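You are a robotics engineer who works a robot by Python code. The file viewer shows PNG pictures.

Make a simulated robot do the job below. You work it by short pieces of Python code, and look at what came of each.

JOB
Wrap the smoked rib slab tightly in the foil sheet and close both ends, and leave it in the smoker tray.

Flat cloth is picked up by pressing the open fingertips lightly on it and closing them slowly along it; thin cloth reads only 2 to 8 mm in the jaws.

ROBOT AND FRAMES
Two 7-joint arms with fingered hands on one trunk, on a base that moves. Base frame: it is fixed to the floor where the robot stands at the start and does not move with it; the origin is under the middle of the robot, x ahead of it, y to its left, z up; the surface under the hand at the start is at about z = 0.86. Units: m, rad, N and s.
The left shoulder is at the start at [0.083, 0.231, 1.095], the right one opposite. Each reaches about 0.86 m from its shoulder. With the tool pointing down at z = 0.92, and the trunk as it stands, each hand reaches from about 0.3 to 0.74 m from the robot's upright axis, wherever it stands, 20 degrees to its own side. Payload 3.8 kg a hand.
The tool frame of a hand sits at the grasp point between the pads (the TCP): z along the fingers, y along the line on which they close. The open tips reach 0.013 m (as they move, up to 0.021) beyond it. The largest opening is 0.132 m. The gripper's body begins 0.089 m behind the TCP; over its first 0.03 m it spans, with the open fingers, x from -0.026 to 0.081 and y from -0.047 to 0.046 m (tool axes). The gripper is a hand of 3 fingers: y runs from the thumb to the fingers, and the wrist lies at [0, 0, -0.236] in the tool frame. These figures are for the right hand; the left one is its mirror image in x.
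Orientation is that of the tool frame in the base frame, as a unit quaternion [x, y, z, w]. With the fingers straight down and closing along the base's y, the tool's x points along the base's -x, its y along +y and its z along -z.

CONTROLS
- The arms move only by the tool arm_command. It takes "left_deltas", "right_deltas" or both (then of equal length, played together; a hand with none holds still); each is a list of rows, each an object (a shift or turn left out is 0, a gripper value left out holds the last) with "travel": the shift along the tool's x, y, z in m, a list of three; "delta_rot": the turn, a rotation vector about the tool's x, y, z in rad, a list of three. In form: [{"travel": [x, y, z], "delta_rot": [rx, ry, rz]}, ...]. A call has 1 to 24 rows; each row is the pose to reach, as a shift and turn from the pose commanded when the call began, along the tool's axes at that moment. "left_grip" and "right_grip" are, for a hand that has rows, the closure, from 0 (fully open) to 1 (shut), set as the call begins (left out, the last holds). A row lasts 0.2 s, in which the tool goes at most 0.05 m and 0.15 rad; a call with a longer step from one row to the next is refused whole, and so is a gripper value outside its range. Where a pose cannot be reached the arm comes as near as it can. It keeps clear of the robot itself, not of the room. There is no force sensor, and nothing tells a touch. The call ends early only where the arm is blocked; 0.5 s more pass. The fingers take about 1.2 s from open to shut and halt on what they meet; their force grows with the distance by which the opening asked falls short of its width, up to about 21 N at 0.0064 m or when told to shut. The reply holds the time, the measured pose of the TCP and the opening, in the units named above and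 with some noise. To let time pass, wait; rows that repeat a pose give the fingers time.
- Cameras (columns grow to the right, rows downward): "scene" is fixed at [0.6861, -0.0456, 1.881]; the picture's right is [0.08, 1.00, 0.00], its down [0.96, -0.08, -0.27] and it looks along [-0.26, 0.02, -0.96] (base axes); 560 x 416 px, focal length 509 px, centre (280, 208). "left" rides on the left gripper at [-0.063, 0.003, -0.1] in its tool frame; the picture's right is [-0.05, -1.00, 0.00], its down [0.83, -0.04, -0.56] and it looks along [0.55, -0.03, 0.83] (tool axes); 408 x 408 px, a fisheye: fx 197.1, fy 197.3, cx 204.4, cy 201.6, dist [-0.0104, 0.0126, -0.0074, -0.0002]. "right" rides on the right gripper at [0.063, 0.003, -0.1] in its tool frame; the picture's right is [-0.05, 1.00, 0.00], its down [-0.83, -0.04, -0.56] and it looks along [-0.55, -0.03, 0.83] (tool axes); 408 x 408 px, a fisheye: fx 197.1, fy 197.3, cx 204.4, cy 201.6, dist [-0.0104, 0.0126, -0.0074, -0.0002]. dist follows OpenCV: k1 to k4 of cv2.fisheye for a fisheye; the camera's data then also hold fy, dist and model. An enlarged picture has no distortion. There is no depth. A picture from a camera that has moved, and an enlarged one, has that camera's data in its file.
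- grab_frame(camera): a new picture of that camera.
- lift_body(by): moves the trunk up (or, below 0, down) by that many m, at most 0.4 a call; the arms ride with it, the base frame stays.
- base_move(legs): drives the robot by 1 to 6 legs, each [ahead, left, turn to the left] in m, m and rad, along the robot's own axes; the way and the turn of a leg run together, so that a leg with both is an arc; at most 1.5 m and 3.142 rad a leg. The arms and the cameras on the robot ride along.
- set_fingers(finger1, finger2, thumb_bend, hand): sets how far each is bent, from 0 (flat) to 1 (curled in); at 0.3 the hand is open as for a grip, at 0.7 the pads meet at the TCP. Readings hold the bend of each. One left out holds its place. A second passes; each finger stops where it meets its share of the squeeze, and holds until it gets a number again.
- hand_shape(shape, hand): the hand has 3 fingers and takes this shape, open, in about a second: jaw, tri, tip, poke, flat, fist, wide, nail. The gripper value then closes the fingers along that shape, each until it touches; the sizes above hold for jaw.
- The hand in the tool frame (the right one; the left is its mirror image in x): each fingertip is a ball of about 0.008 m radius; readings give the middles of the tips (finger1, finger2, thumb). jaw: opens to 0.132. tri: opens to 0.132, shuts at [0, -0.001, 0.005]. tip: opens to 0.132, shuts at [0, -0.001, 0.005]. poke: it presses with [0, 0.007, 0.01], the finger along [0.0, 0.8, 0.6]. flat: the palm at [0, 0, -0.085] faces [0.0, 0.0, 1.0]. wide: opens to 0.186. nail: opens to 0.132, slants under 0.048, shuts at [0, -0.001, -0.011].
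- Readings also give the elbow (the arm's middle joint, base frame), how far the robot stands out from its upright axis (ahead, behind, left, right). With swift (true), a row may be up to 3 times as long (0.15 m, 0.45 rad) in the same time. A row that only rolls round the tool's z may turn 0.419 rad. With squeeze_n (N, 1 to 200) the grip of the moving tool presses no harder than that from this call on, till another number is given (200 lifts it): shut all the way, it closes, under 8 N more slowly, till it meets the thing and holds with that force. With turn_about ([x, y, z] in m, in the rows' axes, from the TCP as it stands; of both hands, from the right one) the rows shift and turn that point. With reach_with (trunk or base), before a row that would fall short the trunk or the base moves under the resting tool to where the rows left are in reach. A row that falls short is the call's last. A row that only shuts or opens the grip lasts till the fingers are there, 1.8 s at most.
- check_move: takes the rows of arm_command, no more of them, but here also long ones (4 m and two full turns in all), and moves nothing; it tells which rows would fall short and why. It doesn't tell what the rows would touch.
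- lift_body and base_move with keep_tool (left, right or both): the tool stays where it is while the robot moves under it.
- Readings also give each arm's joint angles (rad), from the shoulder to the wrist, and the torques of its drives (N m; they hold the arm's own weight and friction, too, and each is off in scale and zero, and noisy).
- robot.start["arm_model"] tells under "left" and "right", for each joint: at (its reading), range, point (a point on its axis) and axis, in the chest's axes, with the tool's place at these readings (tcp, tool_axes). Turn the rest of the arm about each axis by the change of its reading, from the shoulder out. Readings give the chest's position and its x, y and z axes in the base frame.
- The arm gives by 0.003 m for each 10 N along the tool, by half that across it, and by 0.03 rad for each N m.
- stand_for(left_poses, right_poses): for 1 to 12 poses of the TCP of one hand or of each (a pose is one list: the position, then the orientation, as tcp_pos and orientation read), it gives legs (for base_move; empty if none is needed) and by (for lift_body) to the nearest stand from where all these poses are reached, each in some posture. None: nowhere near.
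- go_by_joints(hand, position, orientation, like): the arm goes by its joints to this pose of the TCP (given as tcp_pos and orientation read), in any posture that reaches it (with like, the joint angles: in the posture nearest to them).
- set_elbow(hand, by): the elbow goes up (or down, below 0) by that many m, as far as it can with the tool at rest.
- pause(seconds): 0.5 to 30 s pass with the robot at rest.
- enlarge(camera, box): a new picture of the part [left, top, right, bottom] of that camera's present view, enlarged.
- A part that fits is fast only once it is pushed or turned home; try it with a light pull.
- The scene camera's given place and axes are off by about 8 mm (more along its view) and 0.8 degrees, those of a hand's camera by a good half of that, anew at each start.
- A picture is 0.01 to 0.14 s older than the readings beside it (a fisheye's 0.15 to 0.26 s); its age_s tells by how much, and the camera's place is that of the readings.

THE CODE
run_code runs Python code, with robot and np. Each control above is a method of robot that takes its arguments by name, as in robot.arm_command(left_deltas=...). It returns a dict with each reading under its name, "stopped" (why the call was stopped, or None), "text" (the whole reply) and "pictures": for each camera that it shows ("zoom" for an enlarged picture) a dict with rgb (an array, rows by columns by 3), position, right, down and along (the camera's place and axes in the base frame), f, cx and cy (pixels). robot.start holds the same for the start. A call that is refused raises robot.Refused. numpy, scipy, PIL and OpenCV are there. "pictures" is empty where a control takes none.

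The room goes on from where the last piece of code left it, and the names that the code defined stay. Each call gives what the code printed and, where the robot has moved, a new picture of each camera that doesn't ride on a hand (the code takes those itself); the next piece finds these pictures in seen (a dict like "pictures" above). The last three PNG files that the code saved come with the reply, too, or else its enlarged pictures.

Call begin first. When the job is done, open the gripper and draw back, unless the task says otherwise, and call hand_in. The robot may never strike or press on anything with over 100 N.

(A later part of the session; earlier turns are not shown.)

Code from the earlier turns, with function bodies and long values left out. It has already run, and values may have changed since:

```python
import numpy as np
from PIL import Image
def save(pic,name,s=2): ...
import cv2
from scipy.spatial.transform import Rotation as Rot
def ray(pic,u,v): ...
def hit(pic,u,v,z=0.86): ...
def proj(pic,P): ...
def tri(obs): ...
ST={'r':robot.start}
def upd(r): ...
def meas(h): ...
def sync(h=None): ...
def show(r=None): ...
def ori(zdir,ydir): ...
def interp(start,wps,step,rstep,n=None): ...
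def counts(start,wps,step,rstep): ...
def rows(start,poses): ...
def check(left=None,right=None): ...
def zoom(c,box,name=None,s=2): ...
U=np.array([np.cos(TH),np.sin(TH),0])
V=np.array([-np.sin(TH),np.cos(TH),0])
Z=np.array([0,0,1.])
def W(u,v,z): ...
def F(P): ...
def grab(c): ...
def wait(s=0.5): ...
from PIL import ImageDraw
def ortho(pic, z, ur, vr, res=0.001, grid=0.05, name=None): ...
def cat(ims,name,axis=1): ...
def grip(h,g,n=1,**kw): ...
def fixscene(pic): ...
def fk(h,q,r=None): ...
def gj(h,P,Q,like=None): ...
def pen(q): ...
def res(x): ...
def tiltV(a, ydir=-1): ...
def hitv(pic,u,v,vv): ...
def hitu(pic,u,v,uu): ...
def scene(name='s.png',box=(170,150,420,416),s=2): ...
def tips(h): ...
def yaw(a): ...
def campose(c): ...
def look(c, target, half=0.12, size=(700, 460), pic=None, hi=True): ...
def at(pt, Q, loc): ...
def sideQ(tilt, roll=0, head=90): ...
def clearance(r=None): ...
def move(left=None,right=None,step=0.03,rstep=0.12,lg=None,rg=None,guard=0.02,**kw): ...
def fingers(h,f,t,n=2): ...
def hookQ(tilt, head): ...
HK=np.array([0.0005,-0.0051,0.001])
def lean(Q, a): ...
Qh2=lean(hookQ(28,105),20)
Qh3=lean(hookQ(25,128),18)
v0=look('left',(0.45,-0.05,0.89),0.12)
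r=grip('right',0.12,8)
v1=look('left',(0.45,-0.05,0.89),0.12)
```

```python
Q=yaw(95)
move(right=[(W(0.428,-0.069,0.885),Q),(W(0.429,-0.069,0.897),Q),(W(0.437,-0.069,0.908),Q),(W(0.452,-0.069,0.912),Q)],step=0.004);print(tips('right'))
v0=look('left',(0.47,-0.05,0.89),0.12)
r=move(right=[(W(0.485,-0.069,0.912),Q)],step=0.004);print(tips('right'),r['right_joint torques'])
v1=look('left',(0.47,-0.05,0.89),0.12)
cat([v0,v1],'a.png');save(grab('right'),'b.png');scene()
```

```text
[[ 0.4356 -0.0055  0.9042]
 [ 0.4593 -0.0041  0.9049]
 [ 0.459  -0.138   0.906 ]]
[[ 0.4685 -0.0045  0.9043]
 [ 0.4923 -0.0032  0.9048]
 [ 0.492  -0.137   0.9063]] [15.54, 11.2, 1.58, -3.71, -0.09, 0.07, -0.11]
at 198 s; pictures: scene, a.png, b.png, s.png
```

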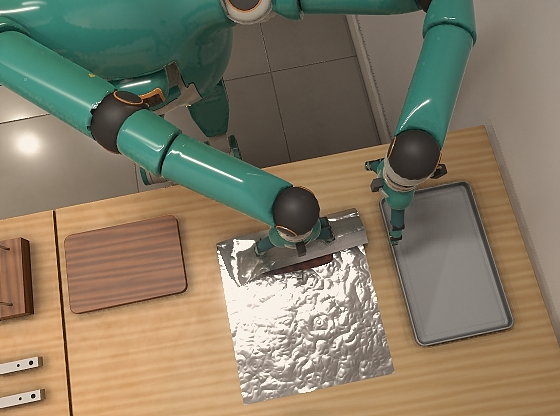

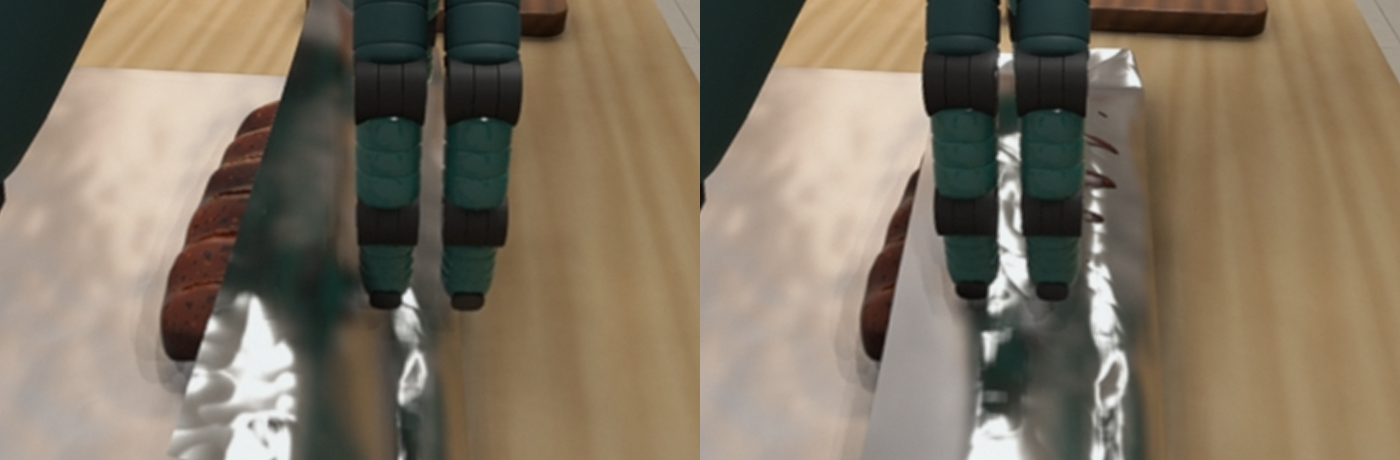

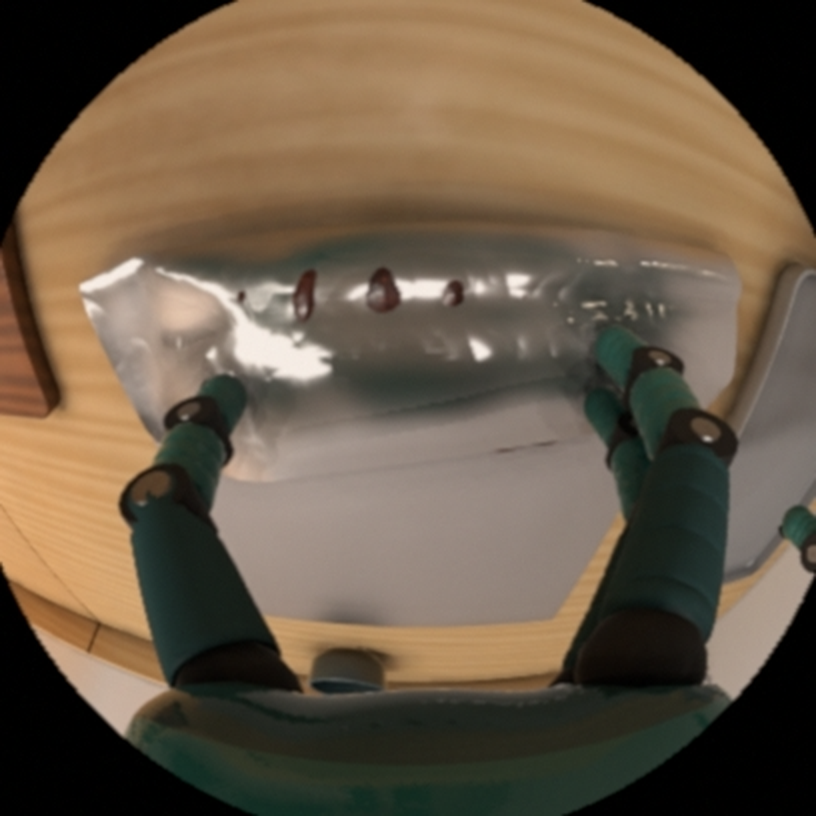

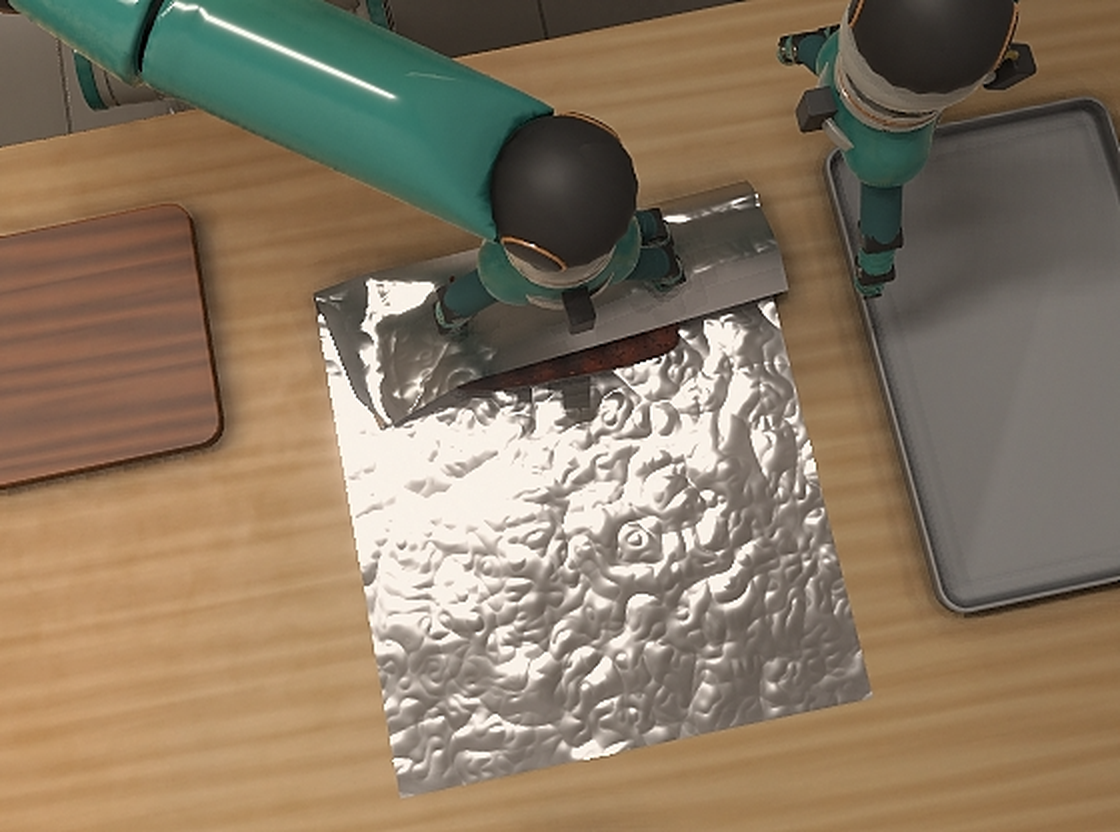

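```python
for zz in (0.908,0.905,0.902,0.899):
    r=move(right=[(W(0.487,-0.069,zz),Q)],step=0.004);print(zz,F(r['right_tcp_pos']),tips('right')[:,2],r['right_joint torques'])
    if F(r['right_tcp_pos'])[2]-zz>0.0025:break
v0=look('left',(0.47,-0.05,0.89),0.12)
move(right=[(W(0.487,-0.069,0.93),Q),(W(0.44,-0.15,1.0),Q),(W(0.46,-0.28,0.98),yaw(135)),(W(0.48,-0.30,0.95),tiltV(20))],step=0.02);print(clearance())
v1=look('left',(0.47,-0.05,0.89),0.12);v2=look('right',(0.48,-0.15,0.88),0.12)
cat([v0,v1],'a.png');save(v2,'b.png',1);scene()
```

```text
0.908 [ 0.486  -0.0698  0.9072] [0.9016 0.9023 0.9034] [15.29, 11.46, 1.74, -3.55, -0.08, 0.03, -0.13]
0.905 [ 0.487  -0.0696  0.9042] [0.8986 0.8993 0.9004] [15.81, 11.53, 1.63, -3.25, -0.04, 0.02, -0.13]
0.902 [ 0.4871 -0.0695  0.9007] [0.8948 0.8955 0.8972] [14.31, 9.32, 1.3, -3.49, -0.01, 0.02, -0.11]
0.899 [ 0.4869 -0.0696  0.9003] [0.8954 0.895  0.897 ] [11.9, 8.09, 1.05, -2.71, 0.06, -0.11, -0.06]
{'left': 0.09024952370590181, 'right': 0.141888363434709}
at 208 s; pictures: scene, a.png, b.png, s.png
```

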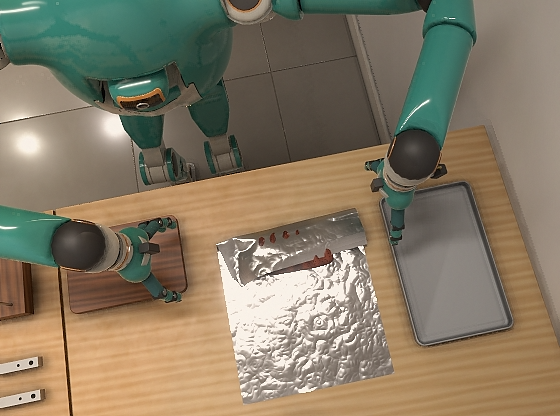

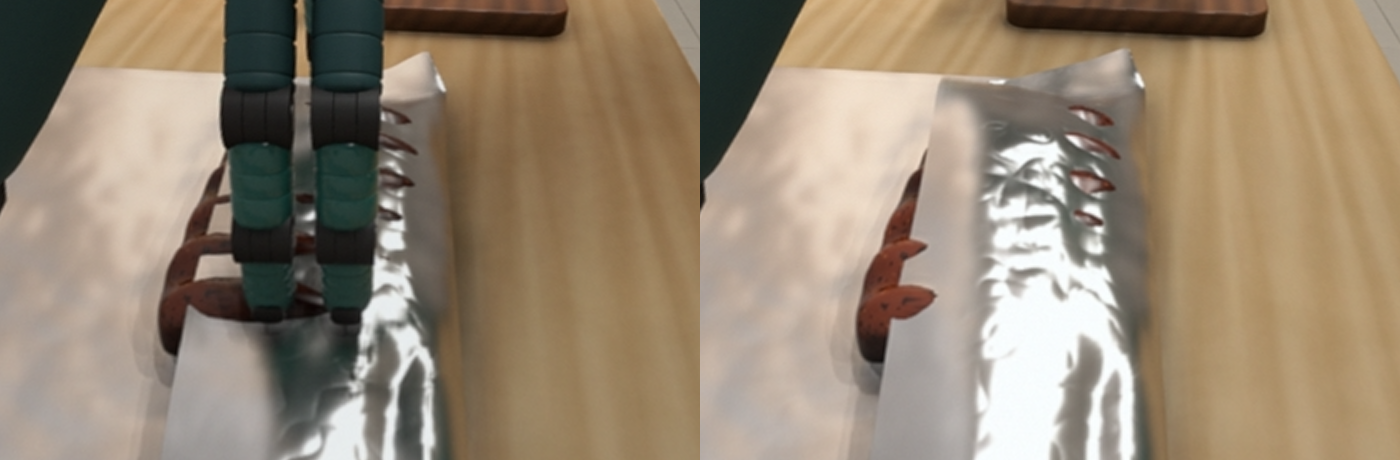

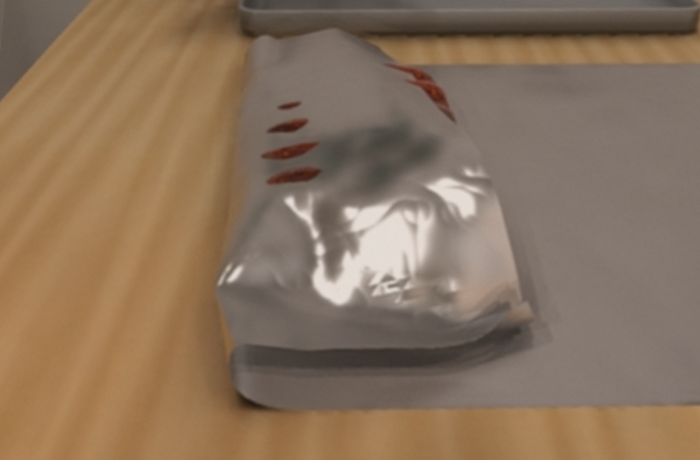

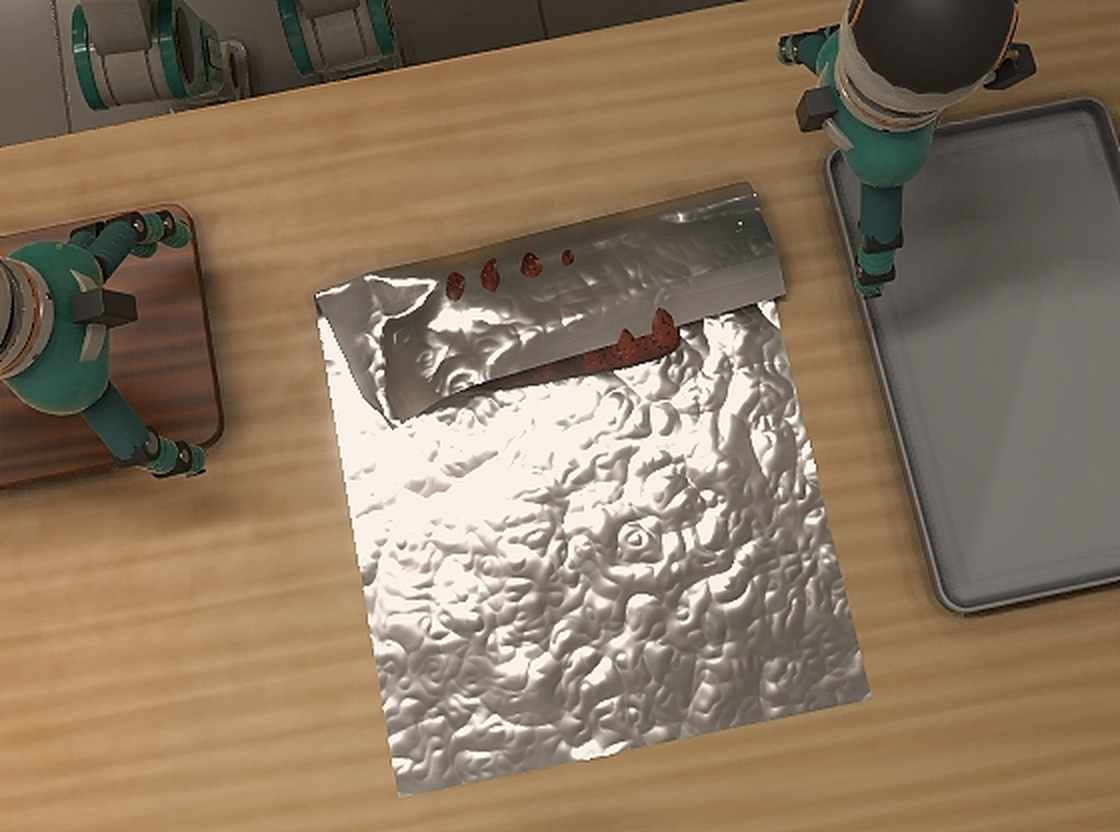

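```python
z=scene(None,(200,190,400,340));ortho(z,0.875,(0.38,0.62),(-0.27,0.12),0.0004,0.02,name='c.png')
move(left=[(W(0.48,0.13,0.95),yaw(180)),(W(0.48,0.10,0.94),tiltV(-22))]);print(clearance())
v1=look('left',(0.48,0.0,0.875),0.10);save(v1,'a.png',1)
```

```text
{'left': 0.08899752229111554, 'right': 0.14186742193352708}
at 210 s; pictures: scene, c.png, a.png
```

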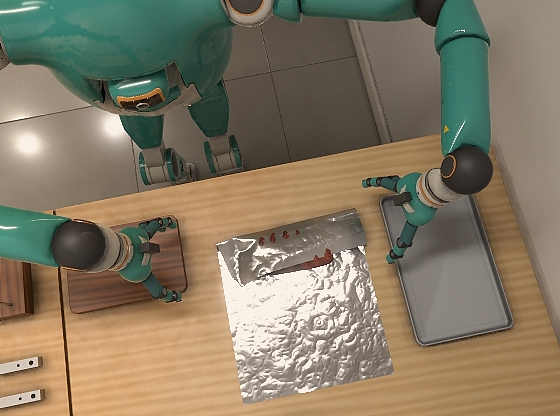

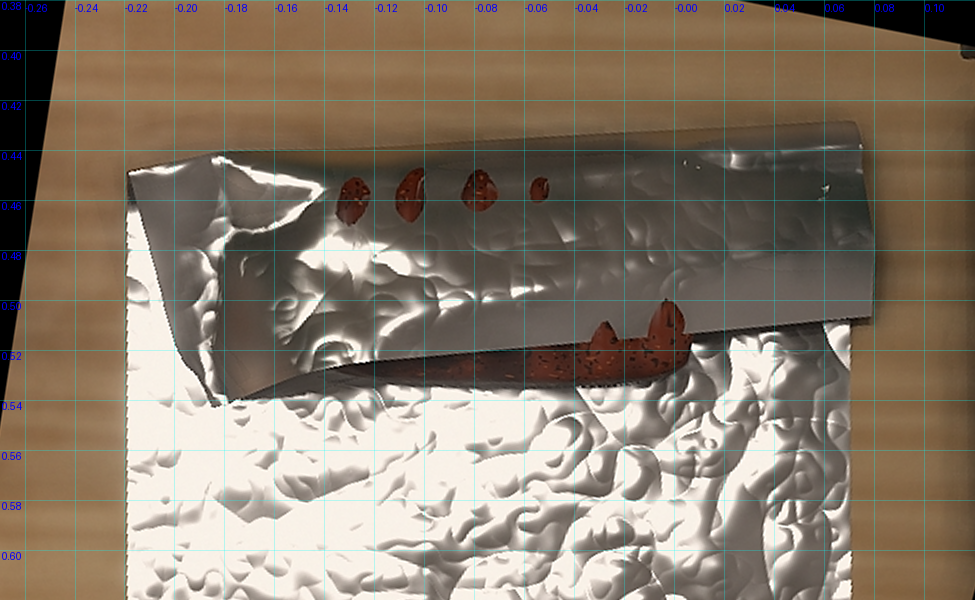

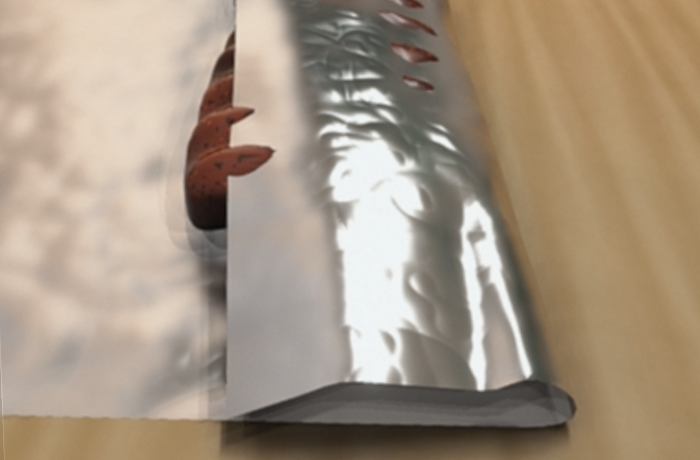

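```python
Qd=hookQ(-8,90);FG=np.array([0,0.041,0.005])
move(left=[(W(0.48,0.06,0.97),yaw(135)),at(FG,Qd,(0.48,-0.005,0.92))],lg=0.5)
r=move(left=[at(FG,Qd,(0.48,-0.005,0.9))],step=0.005);print(tips('left'),r['left_joint torques'])
r=move(left=[at(FG,Qd,(0.48,-0.005,0.893))],step=0.003);print(tips('left'),r['left_joint torques'])
r=move(left=[at(FG,Qd,(0.491,-0.005,0.893))],step=0.002);print(tips('left'),r['left_joint torques'])
move(left=[at(FG,Qd,(0.491,-0.005,0.93)),(W(0.62,0.10,0.98),yaw(90))],step=0.02);print(clearance())
z=scene(None,(200,190,400,340));ortho(z,0.875,(0.38,0.62),(-0.27,0.12),0.0004,0.02,name='c.png')
```

```text
[[ 0.4913 -0.0043  0.9014]
 [ 0.4672 -0.0047  0.9014]
 [ 0.4797 -0.0873  0.912 ]] [12.1, 7.83, 6.32, 0.33, -0.02, -0.21, -0.06]
[[ 0.4917 -0.005   0.8951]
 [ 0.4676 -0.0054  0.8951]
 [ 0.4801 -0.088   0.9057]] [11.88, 7.31, 5.65, 0.45, -0.08, -0.14, 0.01]
[[ 0.5033 -0.0035  0.8951]
 [ 0.4792 -0.0039  0.8952]
 [ 0.4918 -0.0865  0.9061]] [12.11, 7.15, 5.81, 0.18, 0.03, -0.24, -0.05]
{'left': 0.19256012105763143, 'right': 0.14128752406334177}
at 223 s; pictures: scene, c.png
```

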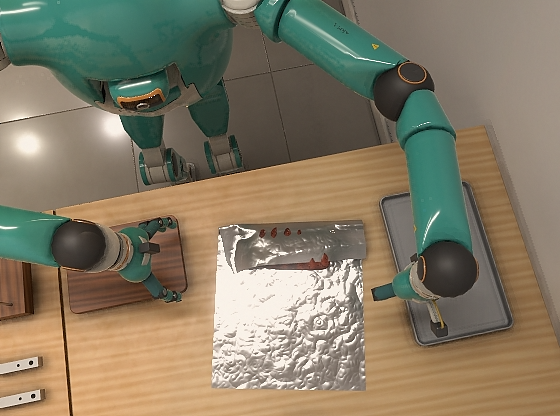

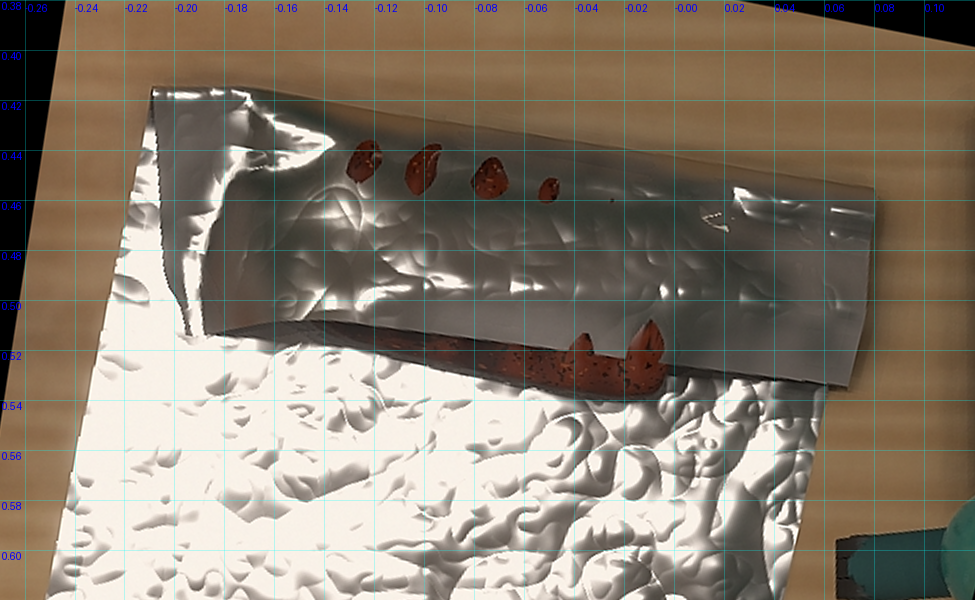

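```python
z=fixscene(seen['scene'])
print(F(hit(z,212,388)),F(hit(z,367,389)))
move(left=[(W(0.55,0.0,0.97),yaw(84)),(W(0.478,-0.075,0.92),yaw(84))],lg=0.2)
for zz in (0.905,0.901,0.8985):
    r=move(left=[(W(0.478,-0.075,zz),yaw(84))],step=0.004);print(F(r['left_tcp_pos']),tips('left')[:,2],r['left_joint torques'])
r=move(left=[(W(0.468,-0.075,0.8985),yaw(95))],step=0.002,rstep=0.03)
move(left=[(W(0.468,-0.075,0.93),yaw(95)),(W(0.62,0.12,0.98),yaw(90))],step=0.02);print(clearance())
z=scene(None);ortho(z,0.87,(0.36,0.82),(-0.3,0.15),0.0005,0.02,name='c.png')
```

```text
[ 0.7171 -0.2734  0.86  ] [0.7757 0.0146 0.86  ]
[ 0.4793 -0.0756  0.906 ] [0.8995 0.9006 0.9021] [12.85, 6.39, 5.84, 0.23, -0.14, -0.16, -0.01]
[ 0.4786 -0.075   0.9029] [0.8964 0.8975 0.899 ] [13.0, 6.22, 5.5, 0.09, -0.06, -0.16, -0.03]
[ 0.478 -0.076  0.902] [0.8955 0.8966 0.8981] [11.89, 6.05, 4.89, 0.59, -0.3, -0.04, -0.03]
{'left': 0.19005362058302083, 'right': 0.14266216943769955}
at 234 s; pictures: scene, c.png
```

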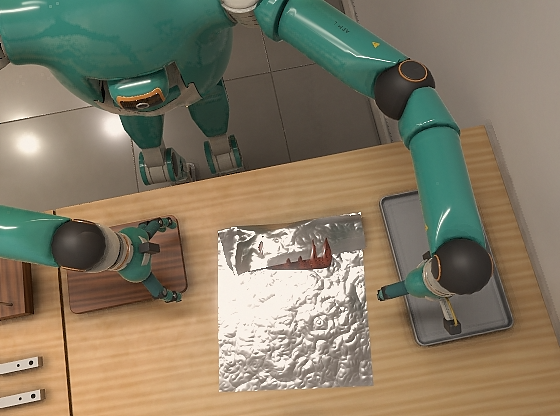

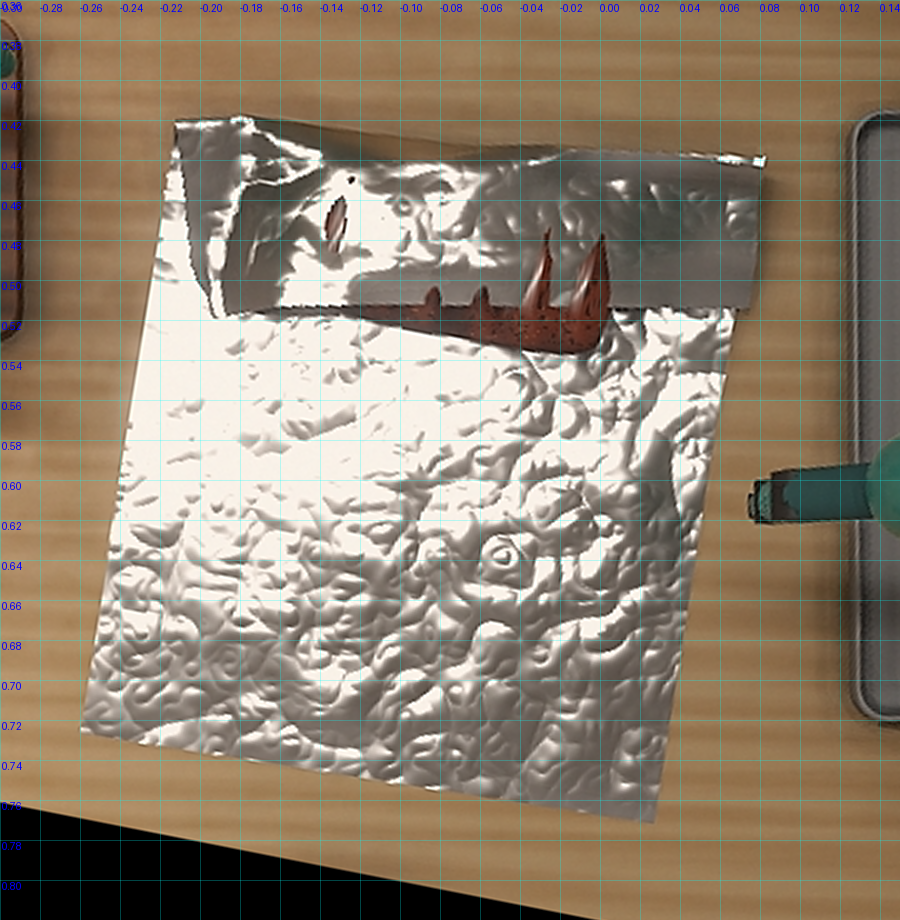

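```python
PF={'o':np.array([0.483,-0.069]),'h':-9.0}
def G(a,b,z):
    h=np.radians(PF['h']);return (PF['o'][0]+a*np.cos(h)-b*np.sin(h),PF['o'][1]+a*np.sin(h)+b*np.cos(h),z)
def WG(a,b,z): return W(*G(a,b,z))
def yg(a): return yaw(a+PF['h'])
def Ginv(p):
    p=np.array(p);h=np.radians(PF['h']);d=p[...,:2]-PF['o']
    return np.stack([d[...,0]*np.cos(h)+d[...,1]*np.sin(h),-d[...,0]*np.sin(h)+d[...,1]*np.cos(h),p[...,2]],-1)
def orthoG(pic,z,ar=(-0.12,0.12),br=(-0.19,0.19),res=0.0004,grid=0.02,name=None):
    As=np.arange(ar[0],ar[1],res);Bs=np.arange(br[0],br[1],res);aa,bb=np.meshgrid(As,Bs,indexing='ij')
    u,v,_=G(aa.ravel(),bb.ravel(),z);P=u[:,None]*U+v[:,None]*V+z*Z
    q=proj(pic,P).astype(np.float32)-0.5
    im=Image.fromarray(cv2.remap(pic['rgb'],q[:,0].reshape(aa.shape),q[:,1].reshape(aa.shape),cv2.INTER_CUBIC));d=ImageDraw.Draw(im,'RGBA')
    for a in np.arange(np.ceil(ar[0]/grid)*grid,ar[1],grid):
        y=(a-ar[0])/res;d.line([0,y,im.width,y],fill=(0,255,255,50));d.text((2,y),'%.2f'%a,fill=(0,0,255))
    for b in np.arange(np.ceil(br[0]/grid)*grid,br[1],grid):
        x=(b-br[0])/res;d.line([x,0,x,im.height],fill=(0,255,255,50));d.text((x,2),'%.2f'%b,fill=(0,0,255))
    if name: im.save(name)
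    return im
Q=yg(95)
move(left=[(WG(0.06,0.05,0.97),Q),(WG(-0.012,0.0,0.92),Q)],lg=0.3)
for zz in (0.905,0.900):
    r=move(left=[(WG(-0.012,0.0,zz),Q)],step=0.004);print(F(r['left_tcp_pos']),tips('left')[:,2],r['left_joint torques'])
r=move(left=[(WG(0.004,0.0,0.900),Q)],step=0.002)
move(left=[(WG(0.004,0.0,0.93),Q),(W(0.62,0.12,0.98),yaw(90))],step=0.02);print(clearance())
z=scene(None);orthoG(z,0.87,(-0.1,0.32),res=0.0005,name='c.png')
```

```text
[ 0.4718 -0.0663  0.9065] [0.9016 0.9012 0.9019] [12.98, 6.88, 6.24, 0.15, -0.09, -0.15, 0.01]
[ 0.4718 -0.0673  0.9022] [0.897  0.8966 0.8983] [11.33, 7.22, 5.52, 0.14, -0.15, -0.05, -0.03]
{'left': 0.19105970238854936, 'right': 0.14220739908332347}
at 246 s; pictures: scene, c.png
```

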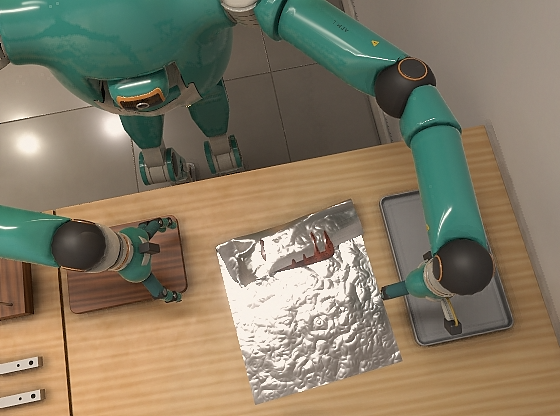

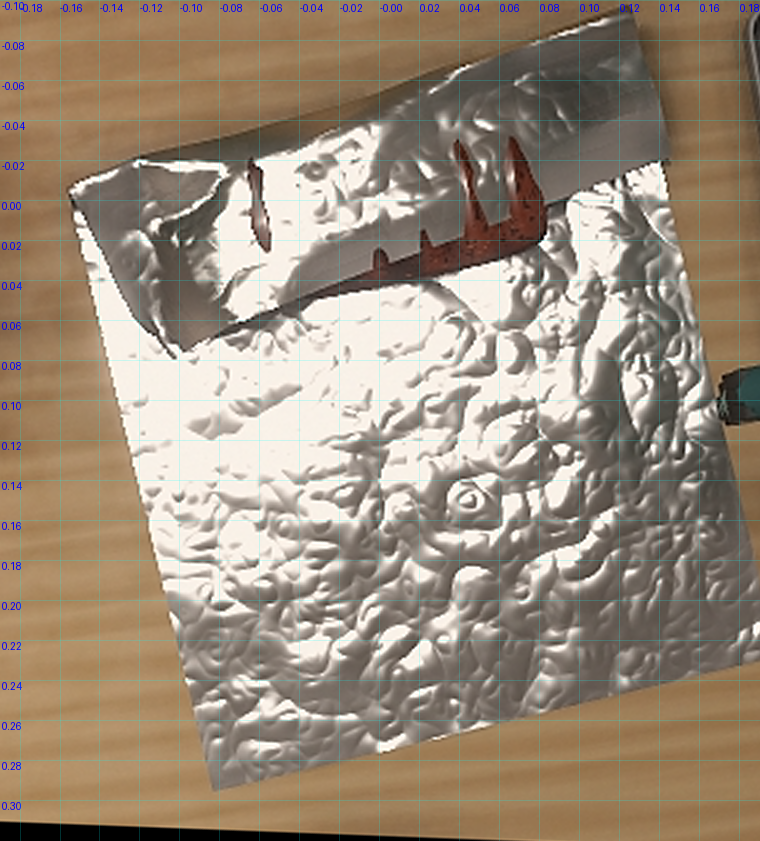

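```python
z=scene(None)
c1=np.array(G(0.295,-0.083,0.87));print(c1)
zs=fixscene(seen['scene']);A=F(hit(zs,254.5,405));B=F(hit(zs,402,362));print(A,B,np.degrees(np.arctan2(A[0]-B[0],B[1]-A[1])))
PF={'o':np.array([0.481,-0.071]),'h':4.3}
orthoG(z,0.875,(-0.1,0.32),res=0.0005,name='c.png')
move(left=[(W(0.55,0.12,0.98),yaw(135)),(W(0.47,0.10,0.95),tiltV(-22))],lg=0);print(clearance())
v1=look('left',(0.47,0.0,0.875),0.10);v2=look('right',(0.48,-0.15,0.88),0.10);cat([v1,v2],'a.png')
```

```text
[ 0.7614 -0.1971  0.87  ]
[ 0.7624 -0.1998  0.86  ] [0.7411 0.0922 0.86  ] 4.177758769389411
{'left': 0.08757283889277892, 'right': 0.14236428244643934}
at 249 s; pictures: scene, c.png, a.png
```

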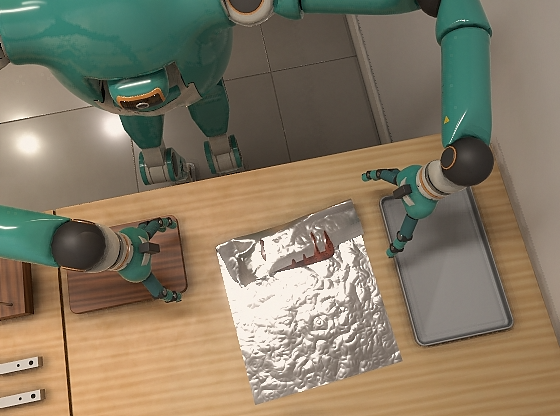

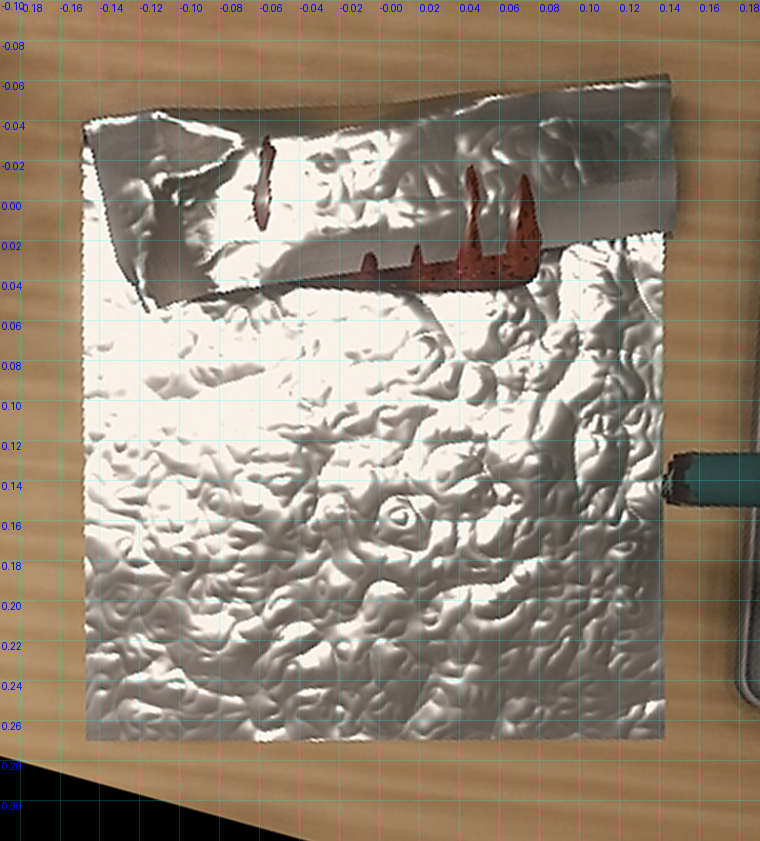

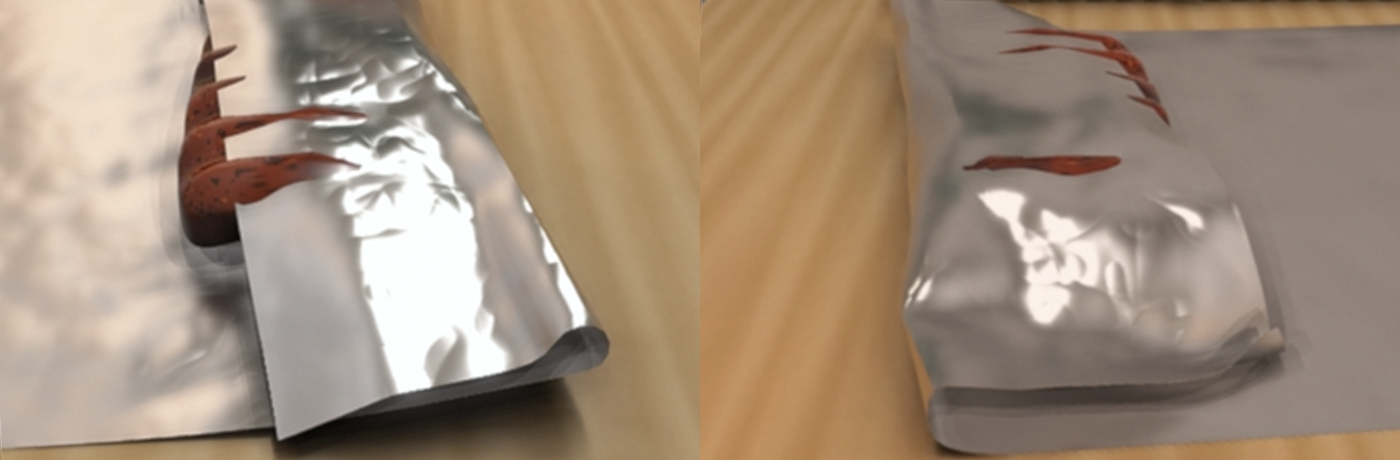

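```python
Q=yg(180)
move(left=[(WG(-0.002,0.045,0.95),Q),(WG(-0.002,0.045,0.880),Q)],step=0.015)
r=grip('left',0.3,3,squeeze_n=6);print(r['left_grip_width'])
r=grip('left',0.6,5,squeeze_n=6);print(r['left_grip_width'],Ginv(tips('left')))
a=grab('left')
r=grip('left',0.1,3)
move(left=[(WG(-0.002,0.045,0.94),Q),(W(0.47,0.10,0.95),tiltV(-22))],step=0.02,lg=0)
z=scene(None);orthoG(z,0.875,(-0.1,0.12),res=0.0004,name='c.png')
v1=look('left',(0.47,0.0,0.875),0.10);cat([v1,a],'a.png')
```

```text
0.0905
0.0766 [[-0.0451  0.0579  0.8758]
 [-0.0455  0.0334  0.8754]
 [ 0.0516  0.046   0.8774]]
at 263 s; pictures: scene, c.png, a.png
```

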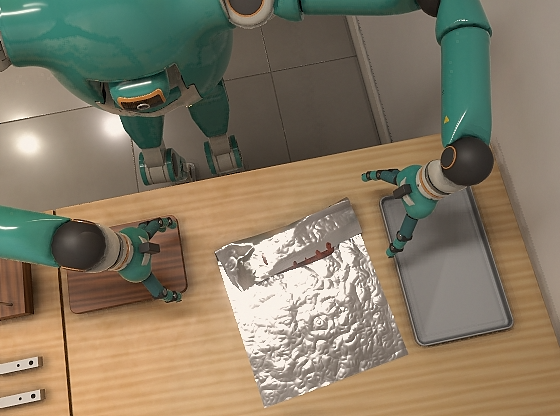

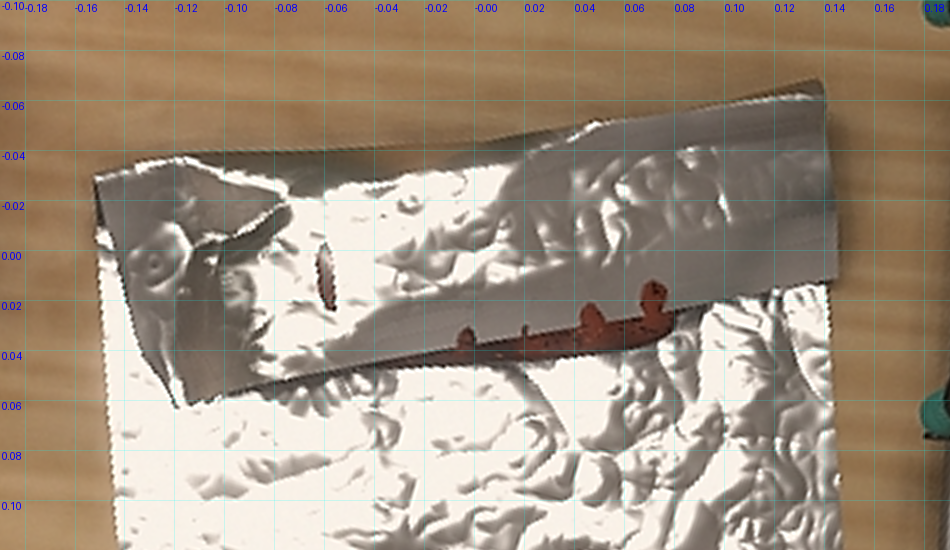

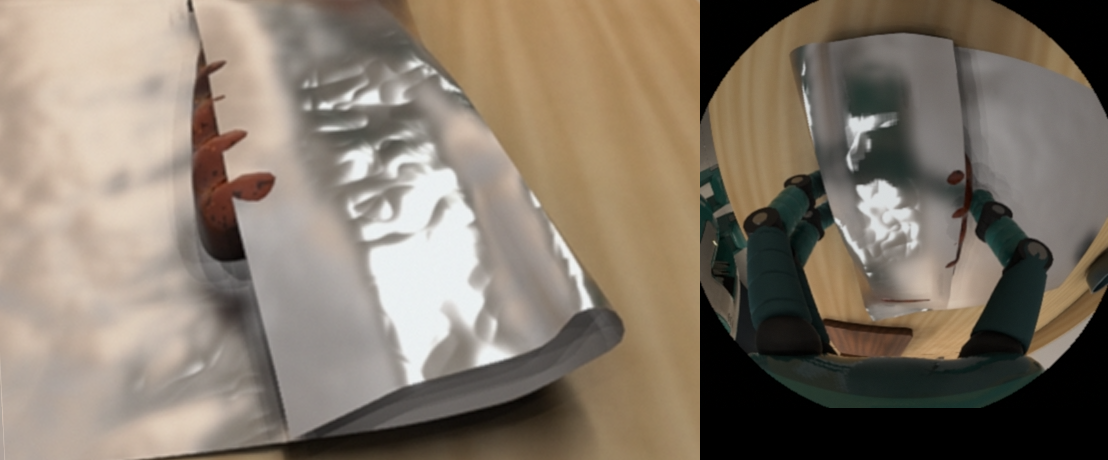

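```python
zs=fixscene(seen['scene']);A=F(hit(zs,263,408));B=F(hit(zs,408,355));hh=np.degrees(np.arctan2(A[0]-B[0],B[1]-A[1]));print(A,B,hh)
M=(A+B)/2;PF['h']=hh;PF['o']=M[:2]-0.268*np.array([np.cos(np.radians(hh)),np.sin(np.radians(hh))]);print(PF)
z=scene(None);orthoG(z,0.865,(-0.1,0.32),res=0.0005,name='c.png')
move(left=[(W(0.52,0.08,0.98),yaw(150)),(W(0.58,0.02,0.98),yaw(80))]);print(clearance())
print(check(left=[(WG(0.18,0,0.97),yg(0)),(WG(0.234,0,0.92),yg(0)),(WG(0.234,0,0.87),yg(0)),(WG(0.16,0,0.97),yg(0)),(WG(0.04,0,1.03),yg(0)),(WG(-0.09,0,0.88),yg(0))]))
```

```text
[ 0.7707 -0.1851  0.86  ] [0.7308 0.1069 0.86  ] 7.781040882297473
{'o': array([ 0.4852, -0.0754]), 'h': np.float64(7.781040882297473)}
{'left': 0.17993720725647577, 'right': 0.14013651893975582}
left hand would fall short: row 2, 3 (row 2: the arm is stretched; short by 0.025 m and 0.0 rad; another posture of the arm reaches the last pose; with reach_with the robot looks for a place from which the rows are in reach)
left fingertips at the last pose, as now bent (base frame): [[0.478, -0.037, 0.876], [0.473, -0.014, 0.875], [0.331, -0.062, 0.877]]
at 268 s; pictures: scene, c.png
```

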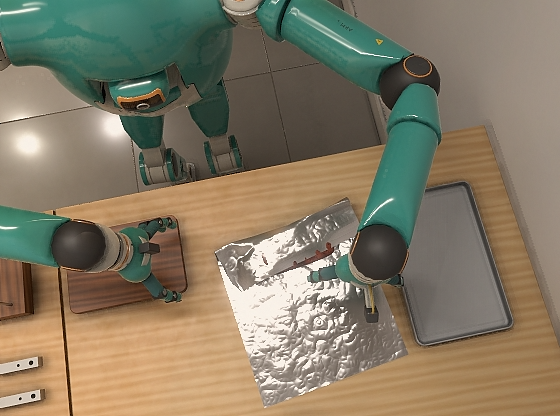

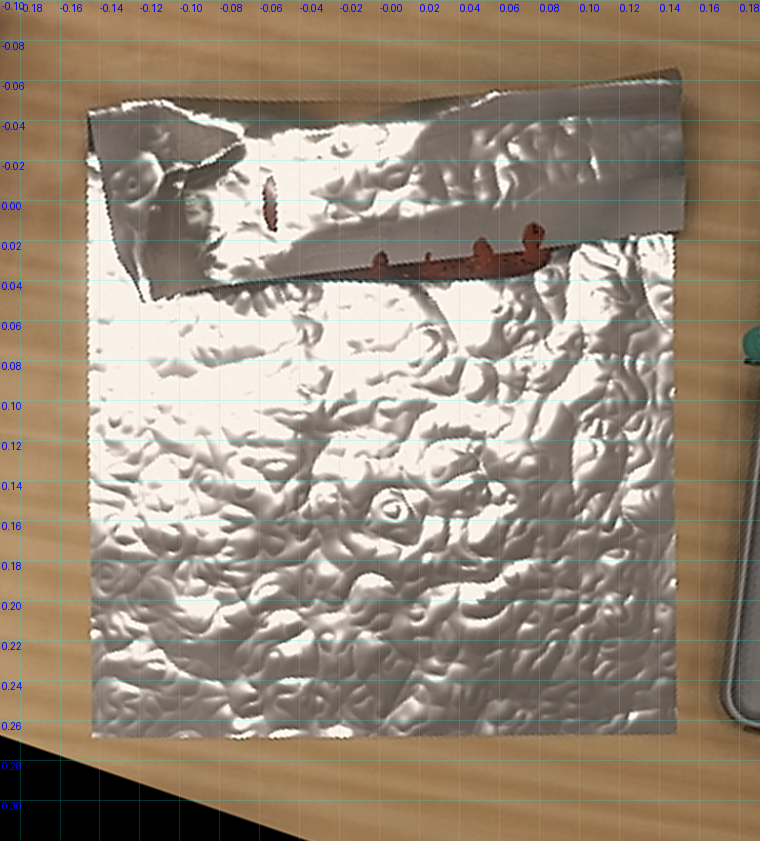

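```python
print(check(right=[(W(0.36,-0.40,1.0),yaw(135)),(W(0.30,-0.42,0.98),yaw(110))]))
move(right=[(W(0.36,-0.40,1.0),yaw(135)),(W(0.30,-0.42,0.98),yaw(110))]);print(clearance())
a=grab('right');save(a,'a.png')
```

```text
every row is in reach
right fingertips at the last pose, as now bent (base frame): [[0.306, -0.332, 0.975], [0.327, -0.321, 0.975], [0.376, -0.445, 0.976]]
{'left': 0.1784213437274928, 'right': 0.17778476762535383}
at 271 s; pictures: scene, a.png
```

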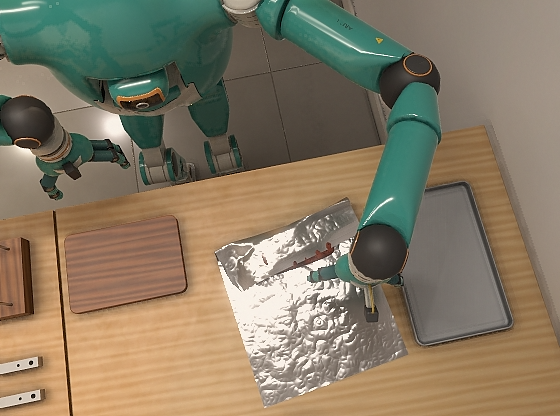

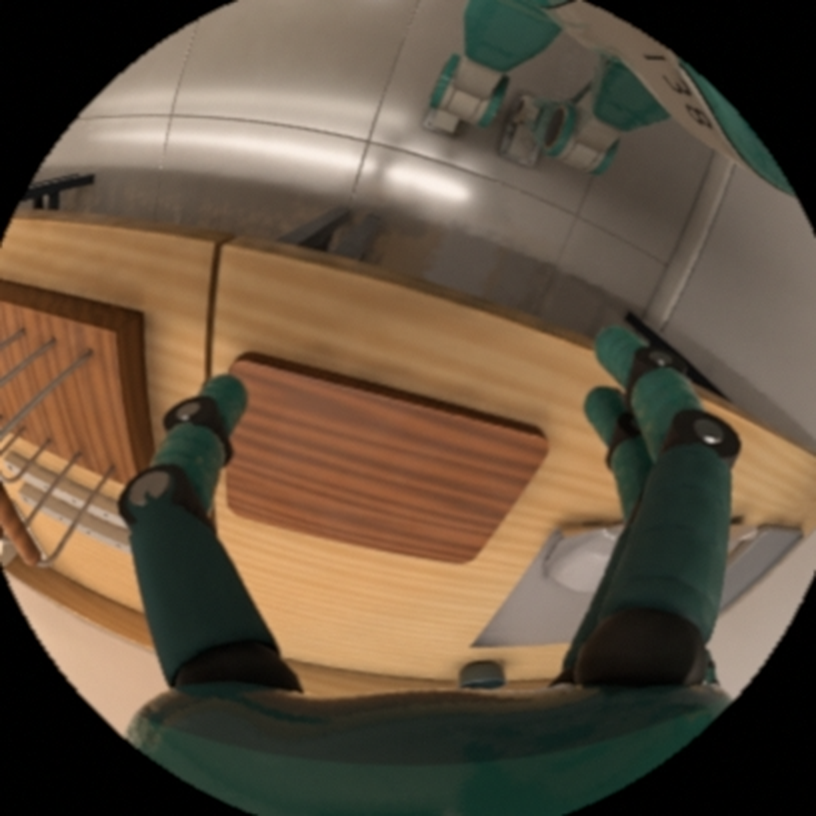

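```python
r=upd(robot.base_move(legs=[[0.06,0.03,0.0]]));sync();print(clearance(),r['stopped'])
move(right=[(W(0.48,-0.34,1.0),yaw(180)),(W(0.64,-0.31,0.96),tiltV(20))],rg=0);print(clearance())
Q=yg(0)
move(left=[(WG(0.20,0,0.98),yg(40)),(WG(0.232,0,0.93),Q)],lg=0.66,squeeze_n=200)
move(left=[(WG(0.232,0,0.882),Q)],step=0.012);show();print(Ginv(tips('left')),clearance())
v=look('right',G(0.2,0,0.87),0.12);save(v,'a.png',1);a=grab('left');save(a,'b.png');orthoG(a,0.86,(0.12,0.32),(-0.12,0.12),name='c.png')
```

```text
{'left': 0.14843342792743583, 'right': 0.18724771888954578} None
{'left': 0.14870171486095649, 'right': 0.1125744186213459}
t 282.5 stopped None
left [0.714  0.0334 0.8829] err [-0.0016 -0.0013  0.0009] z [-0.0035  0.0053 -1.    ] y [ 0.97    0.2429 -0.0021] w 0.0455 elb [0.4287, 0.1198, 1.1059]
right [ 0.6683 -0.2377  0.9616] err [-0.0019  0.0002  0.0016] z [-0.0321  0.3415 -0.9393] y [-0.9944 -0.1054 -0.0043] w 0.1315 elb [0.4982, -0.5551, 1.2197]
base [0.0952, -0.2609, 0.104] out [0.716, 0.28, 0.418, 0.408] chest [0.1218, -0.2594, 1.1194]
[[ 0.2601 -0.0127  0.8776]
 [ 0.2602  0.0111  0.8781]
 [ 0.1988 -0.0007  0.8786]] {'left': 0.25164895650600505, 'right': 0.11271114237718491}
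at 282 s; pictures: scene, a.png, b.png, c.png
```

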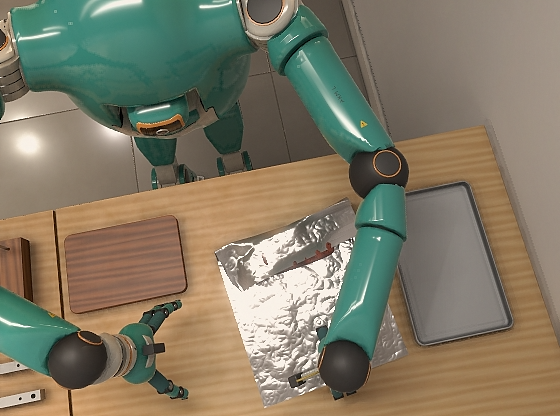

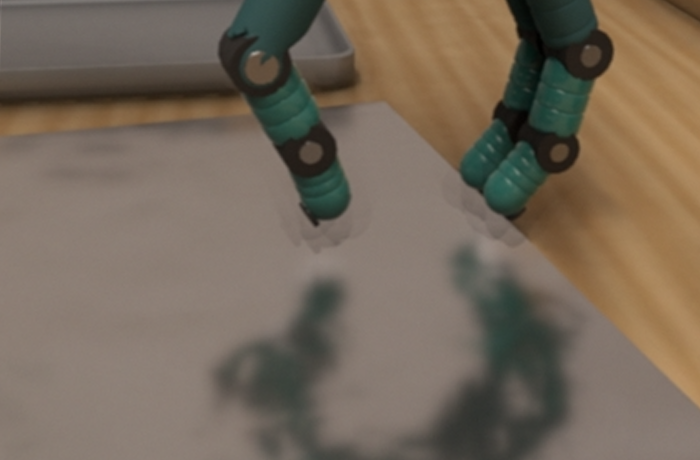

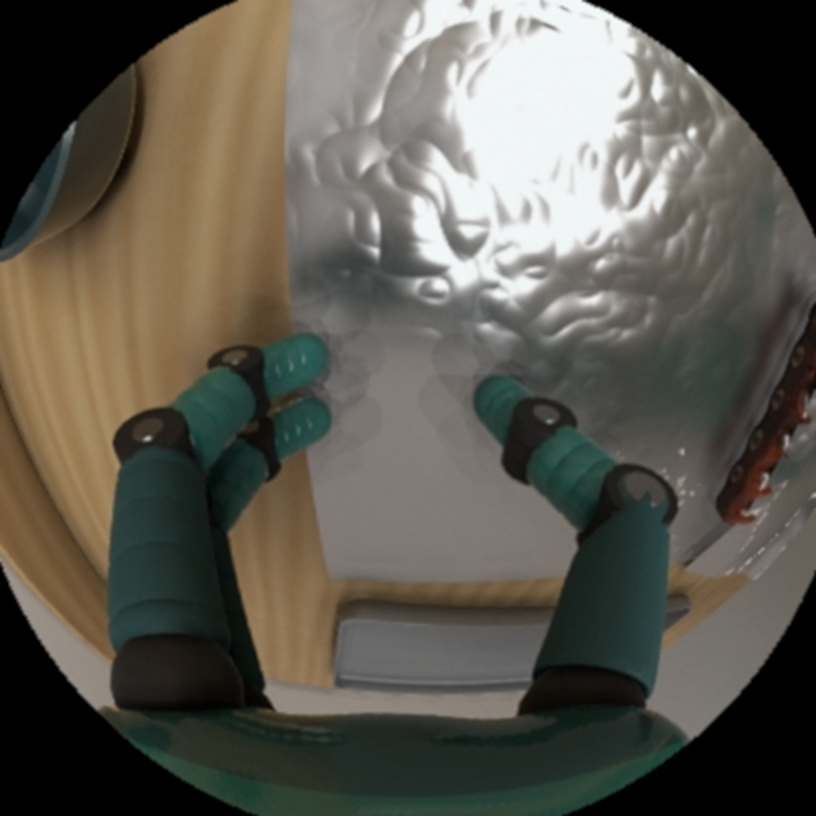

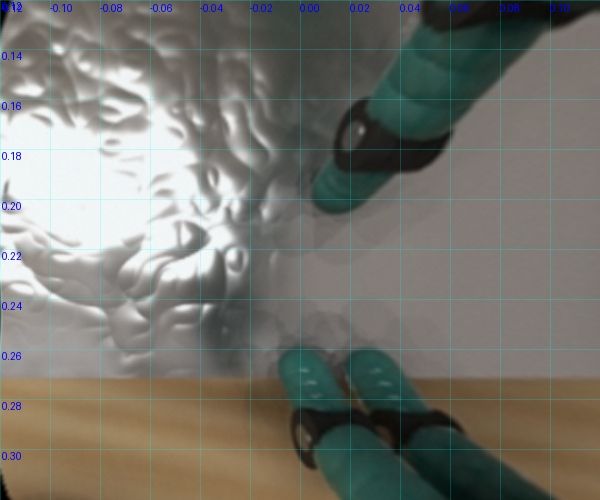

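```python
move(left=[(WG(0.236,0,0.877),Q)],step=0.004)
r=move(left=[(WG(0.236,0,0.870),Q)],step=0.002);print(Ginv(tips('left')),r['left_joint torques'])
ims=[]
for g in (0.74,0.82):
    r=move(left=[(WG(0.236-(g-0.66)*0.066,0,0.870),Q)],step=0.0015,lg=g);print(g,Ginv(tips('left'))[:,[0,2]].ravel(),r['left_grip_width'])
    ims.append(look('right',G(0.22,0,0.875),0.08))
cat(ims,'a.png');save(grab('left'),'b.png')
```

```text
[[ 0.2654 -0.0119  0.8687]
 [ 0.2654  0.0119  0.8692]
 [ 0.2041 -0.      0.8695]] [14.66, 5.24, 3.54, 1.02, 0.14, -0.28, 0.02]
0.74 [0.2401 0.8694 0.241  0.8698 0.2175 0.8716] 0.0202
0.82 [0.245  0.8694 0.2435 0.8703 0.2032 0.8702] 0.0254
at 288 s; pictures: scene, a.png, b.png
```

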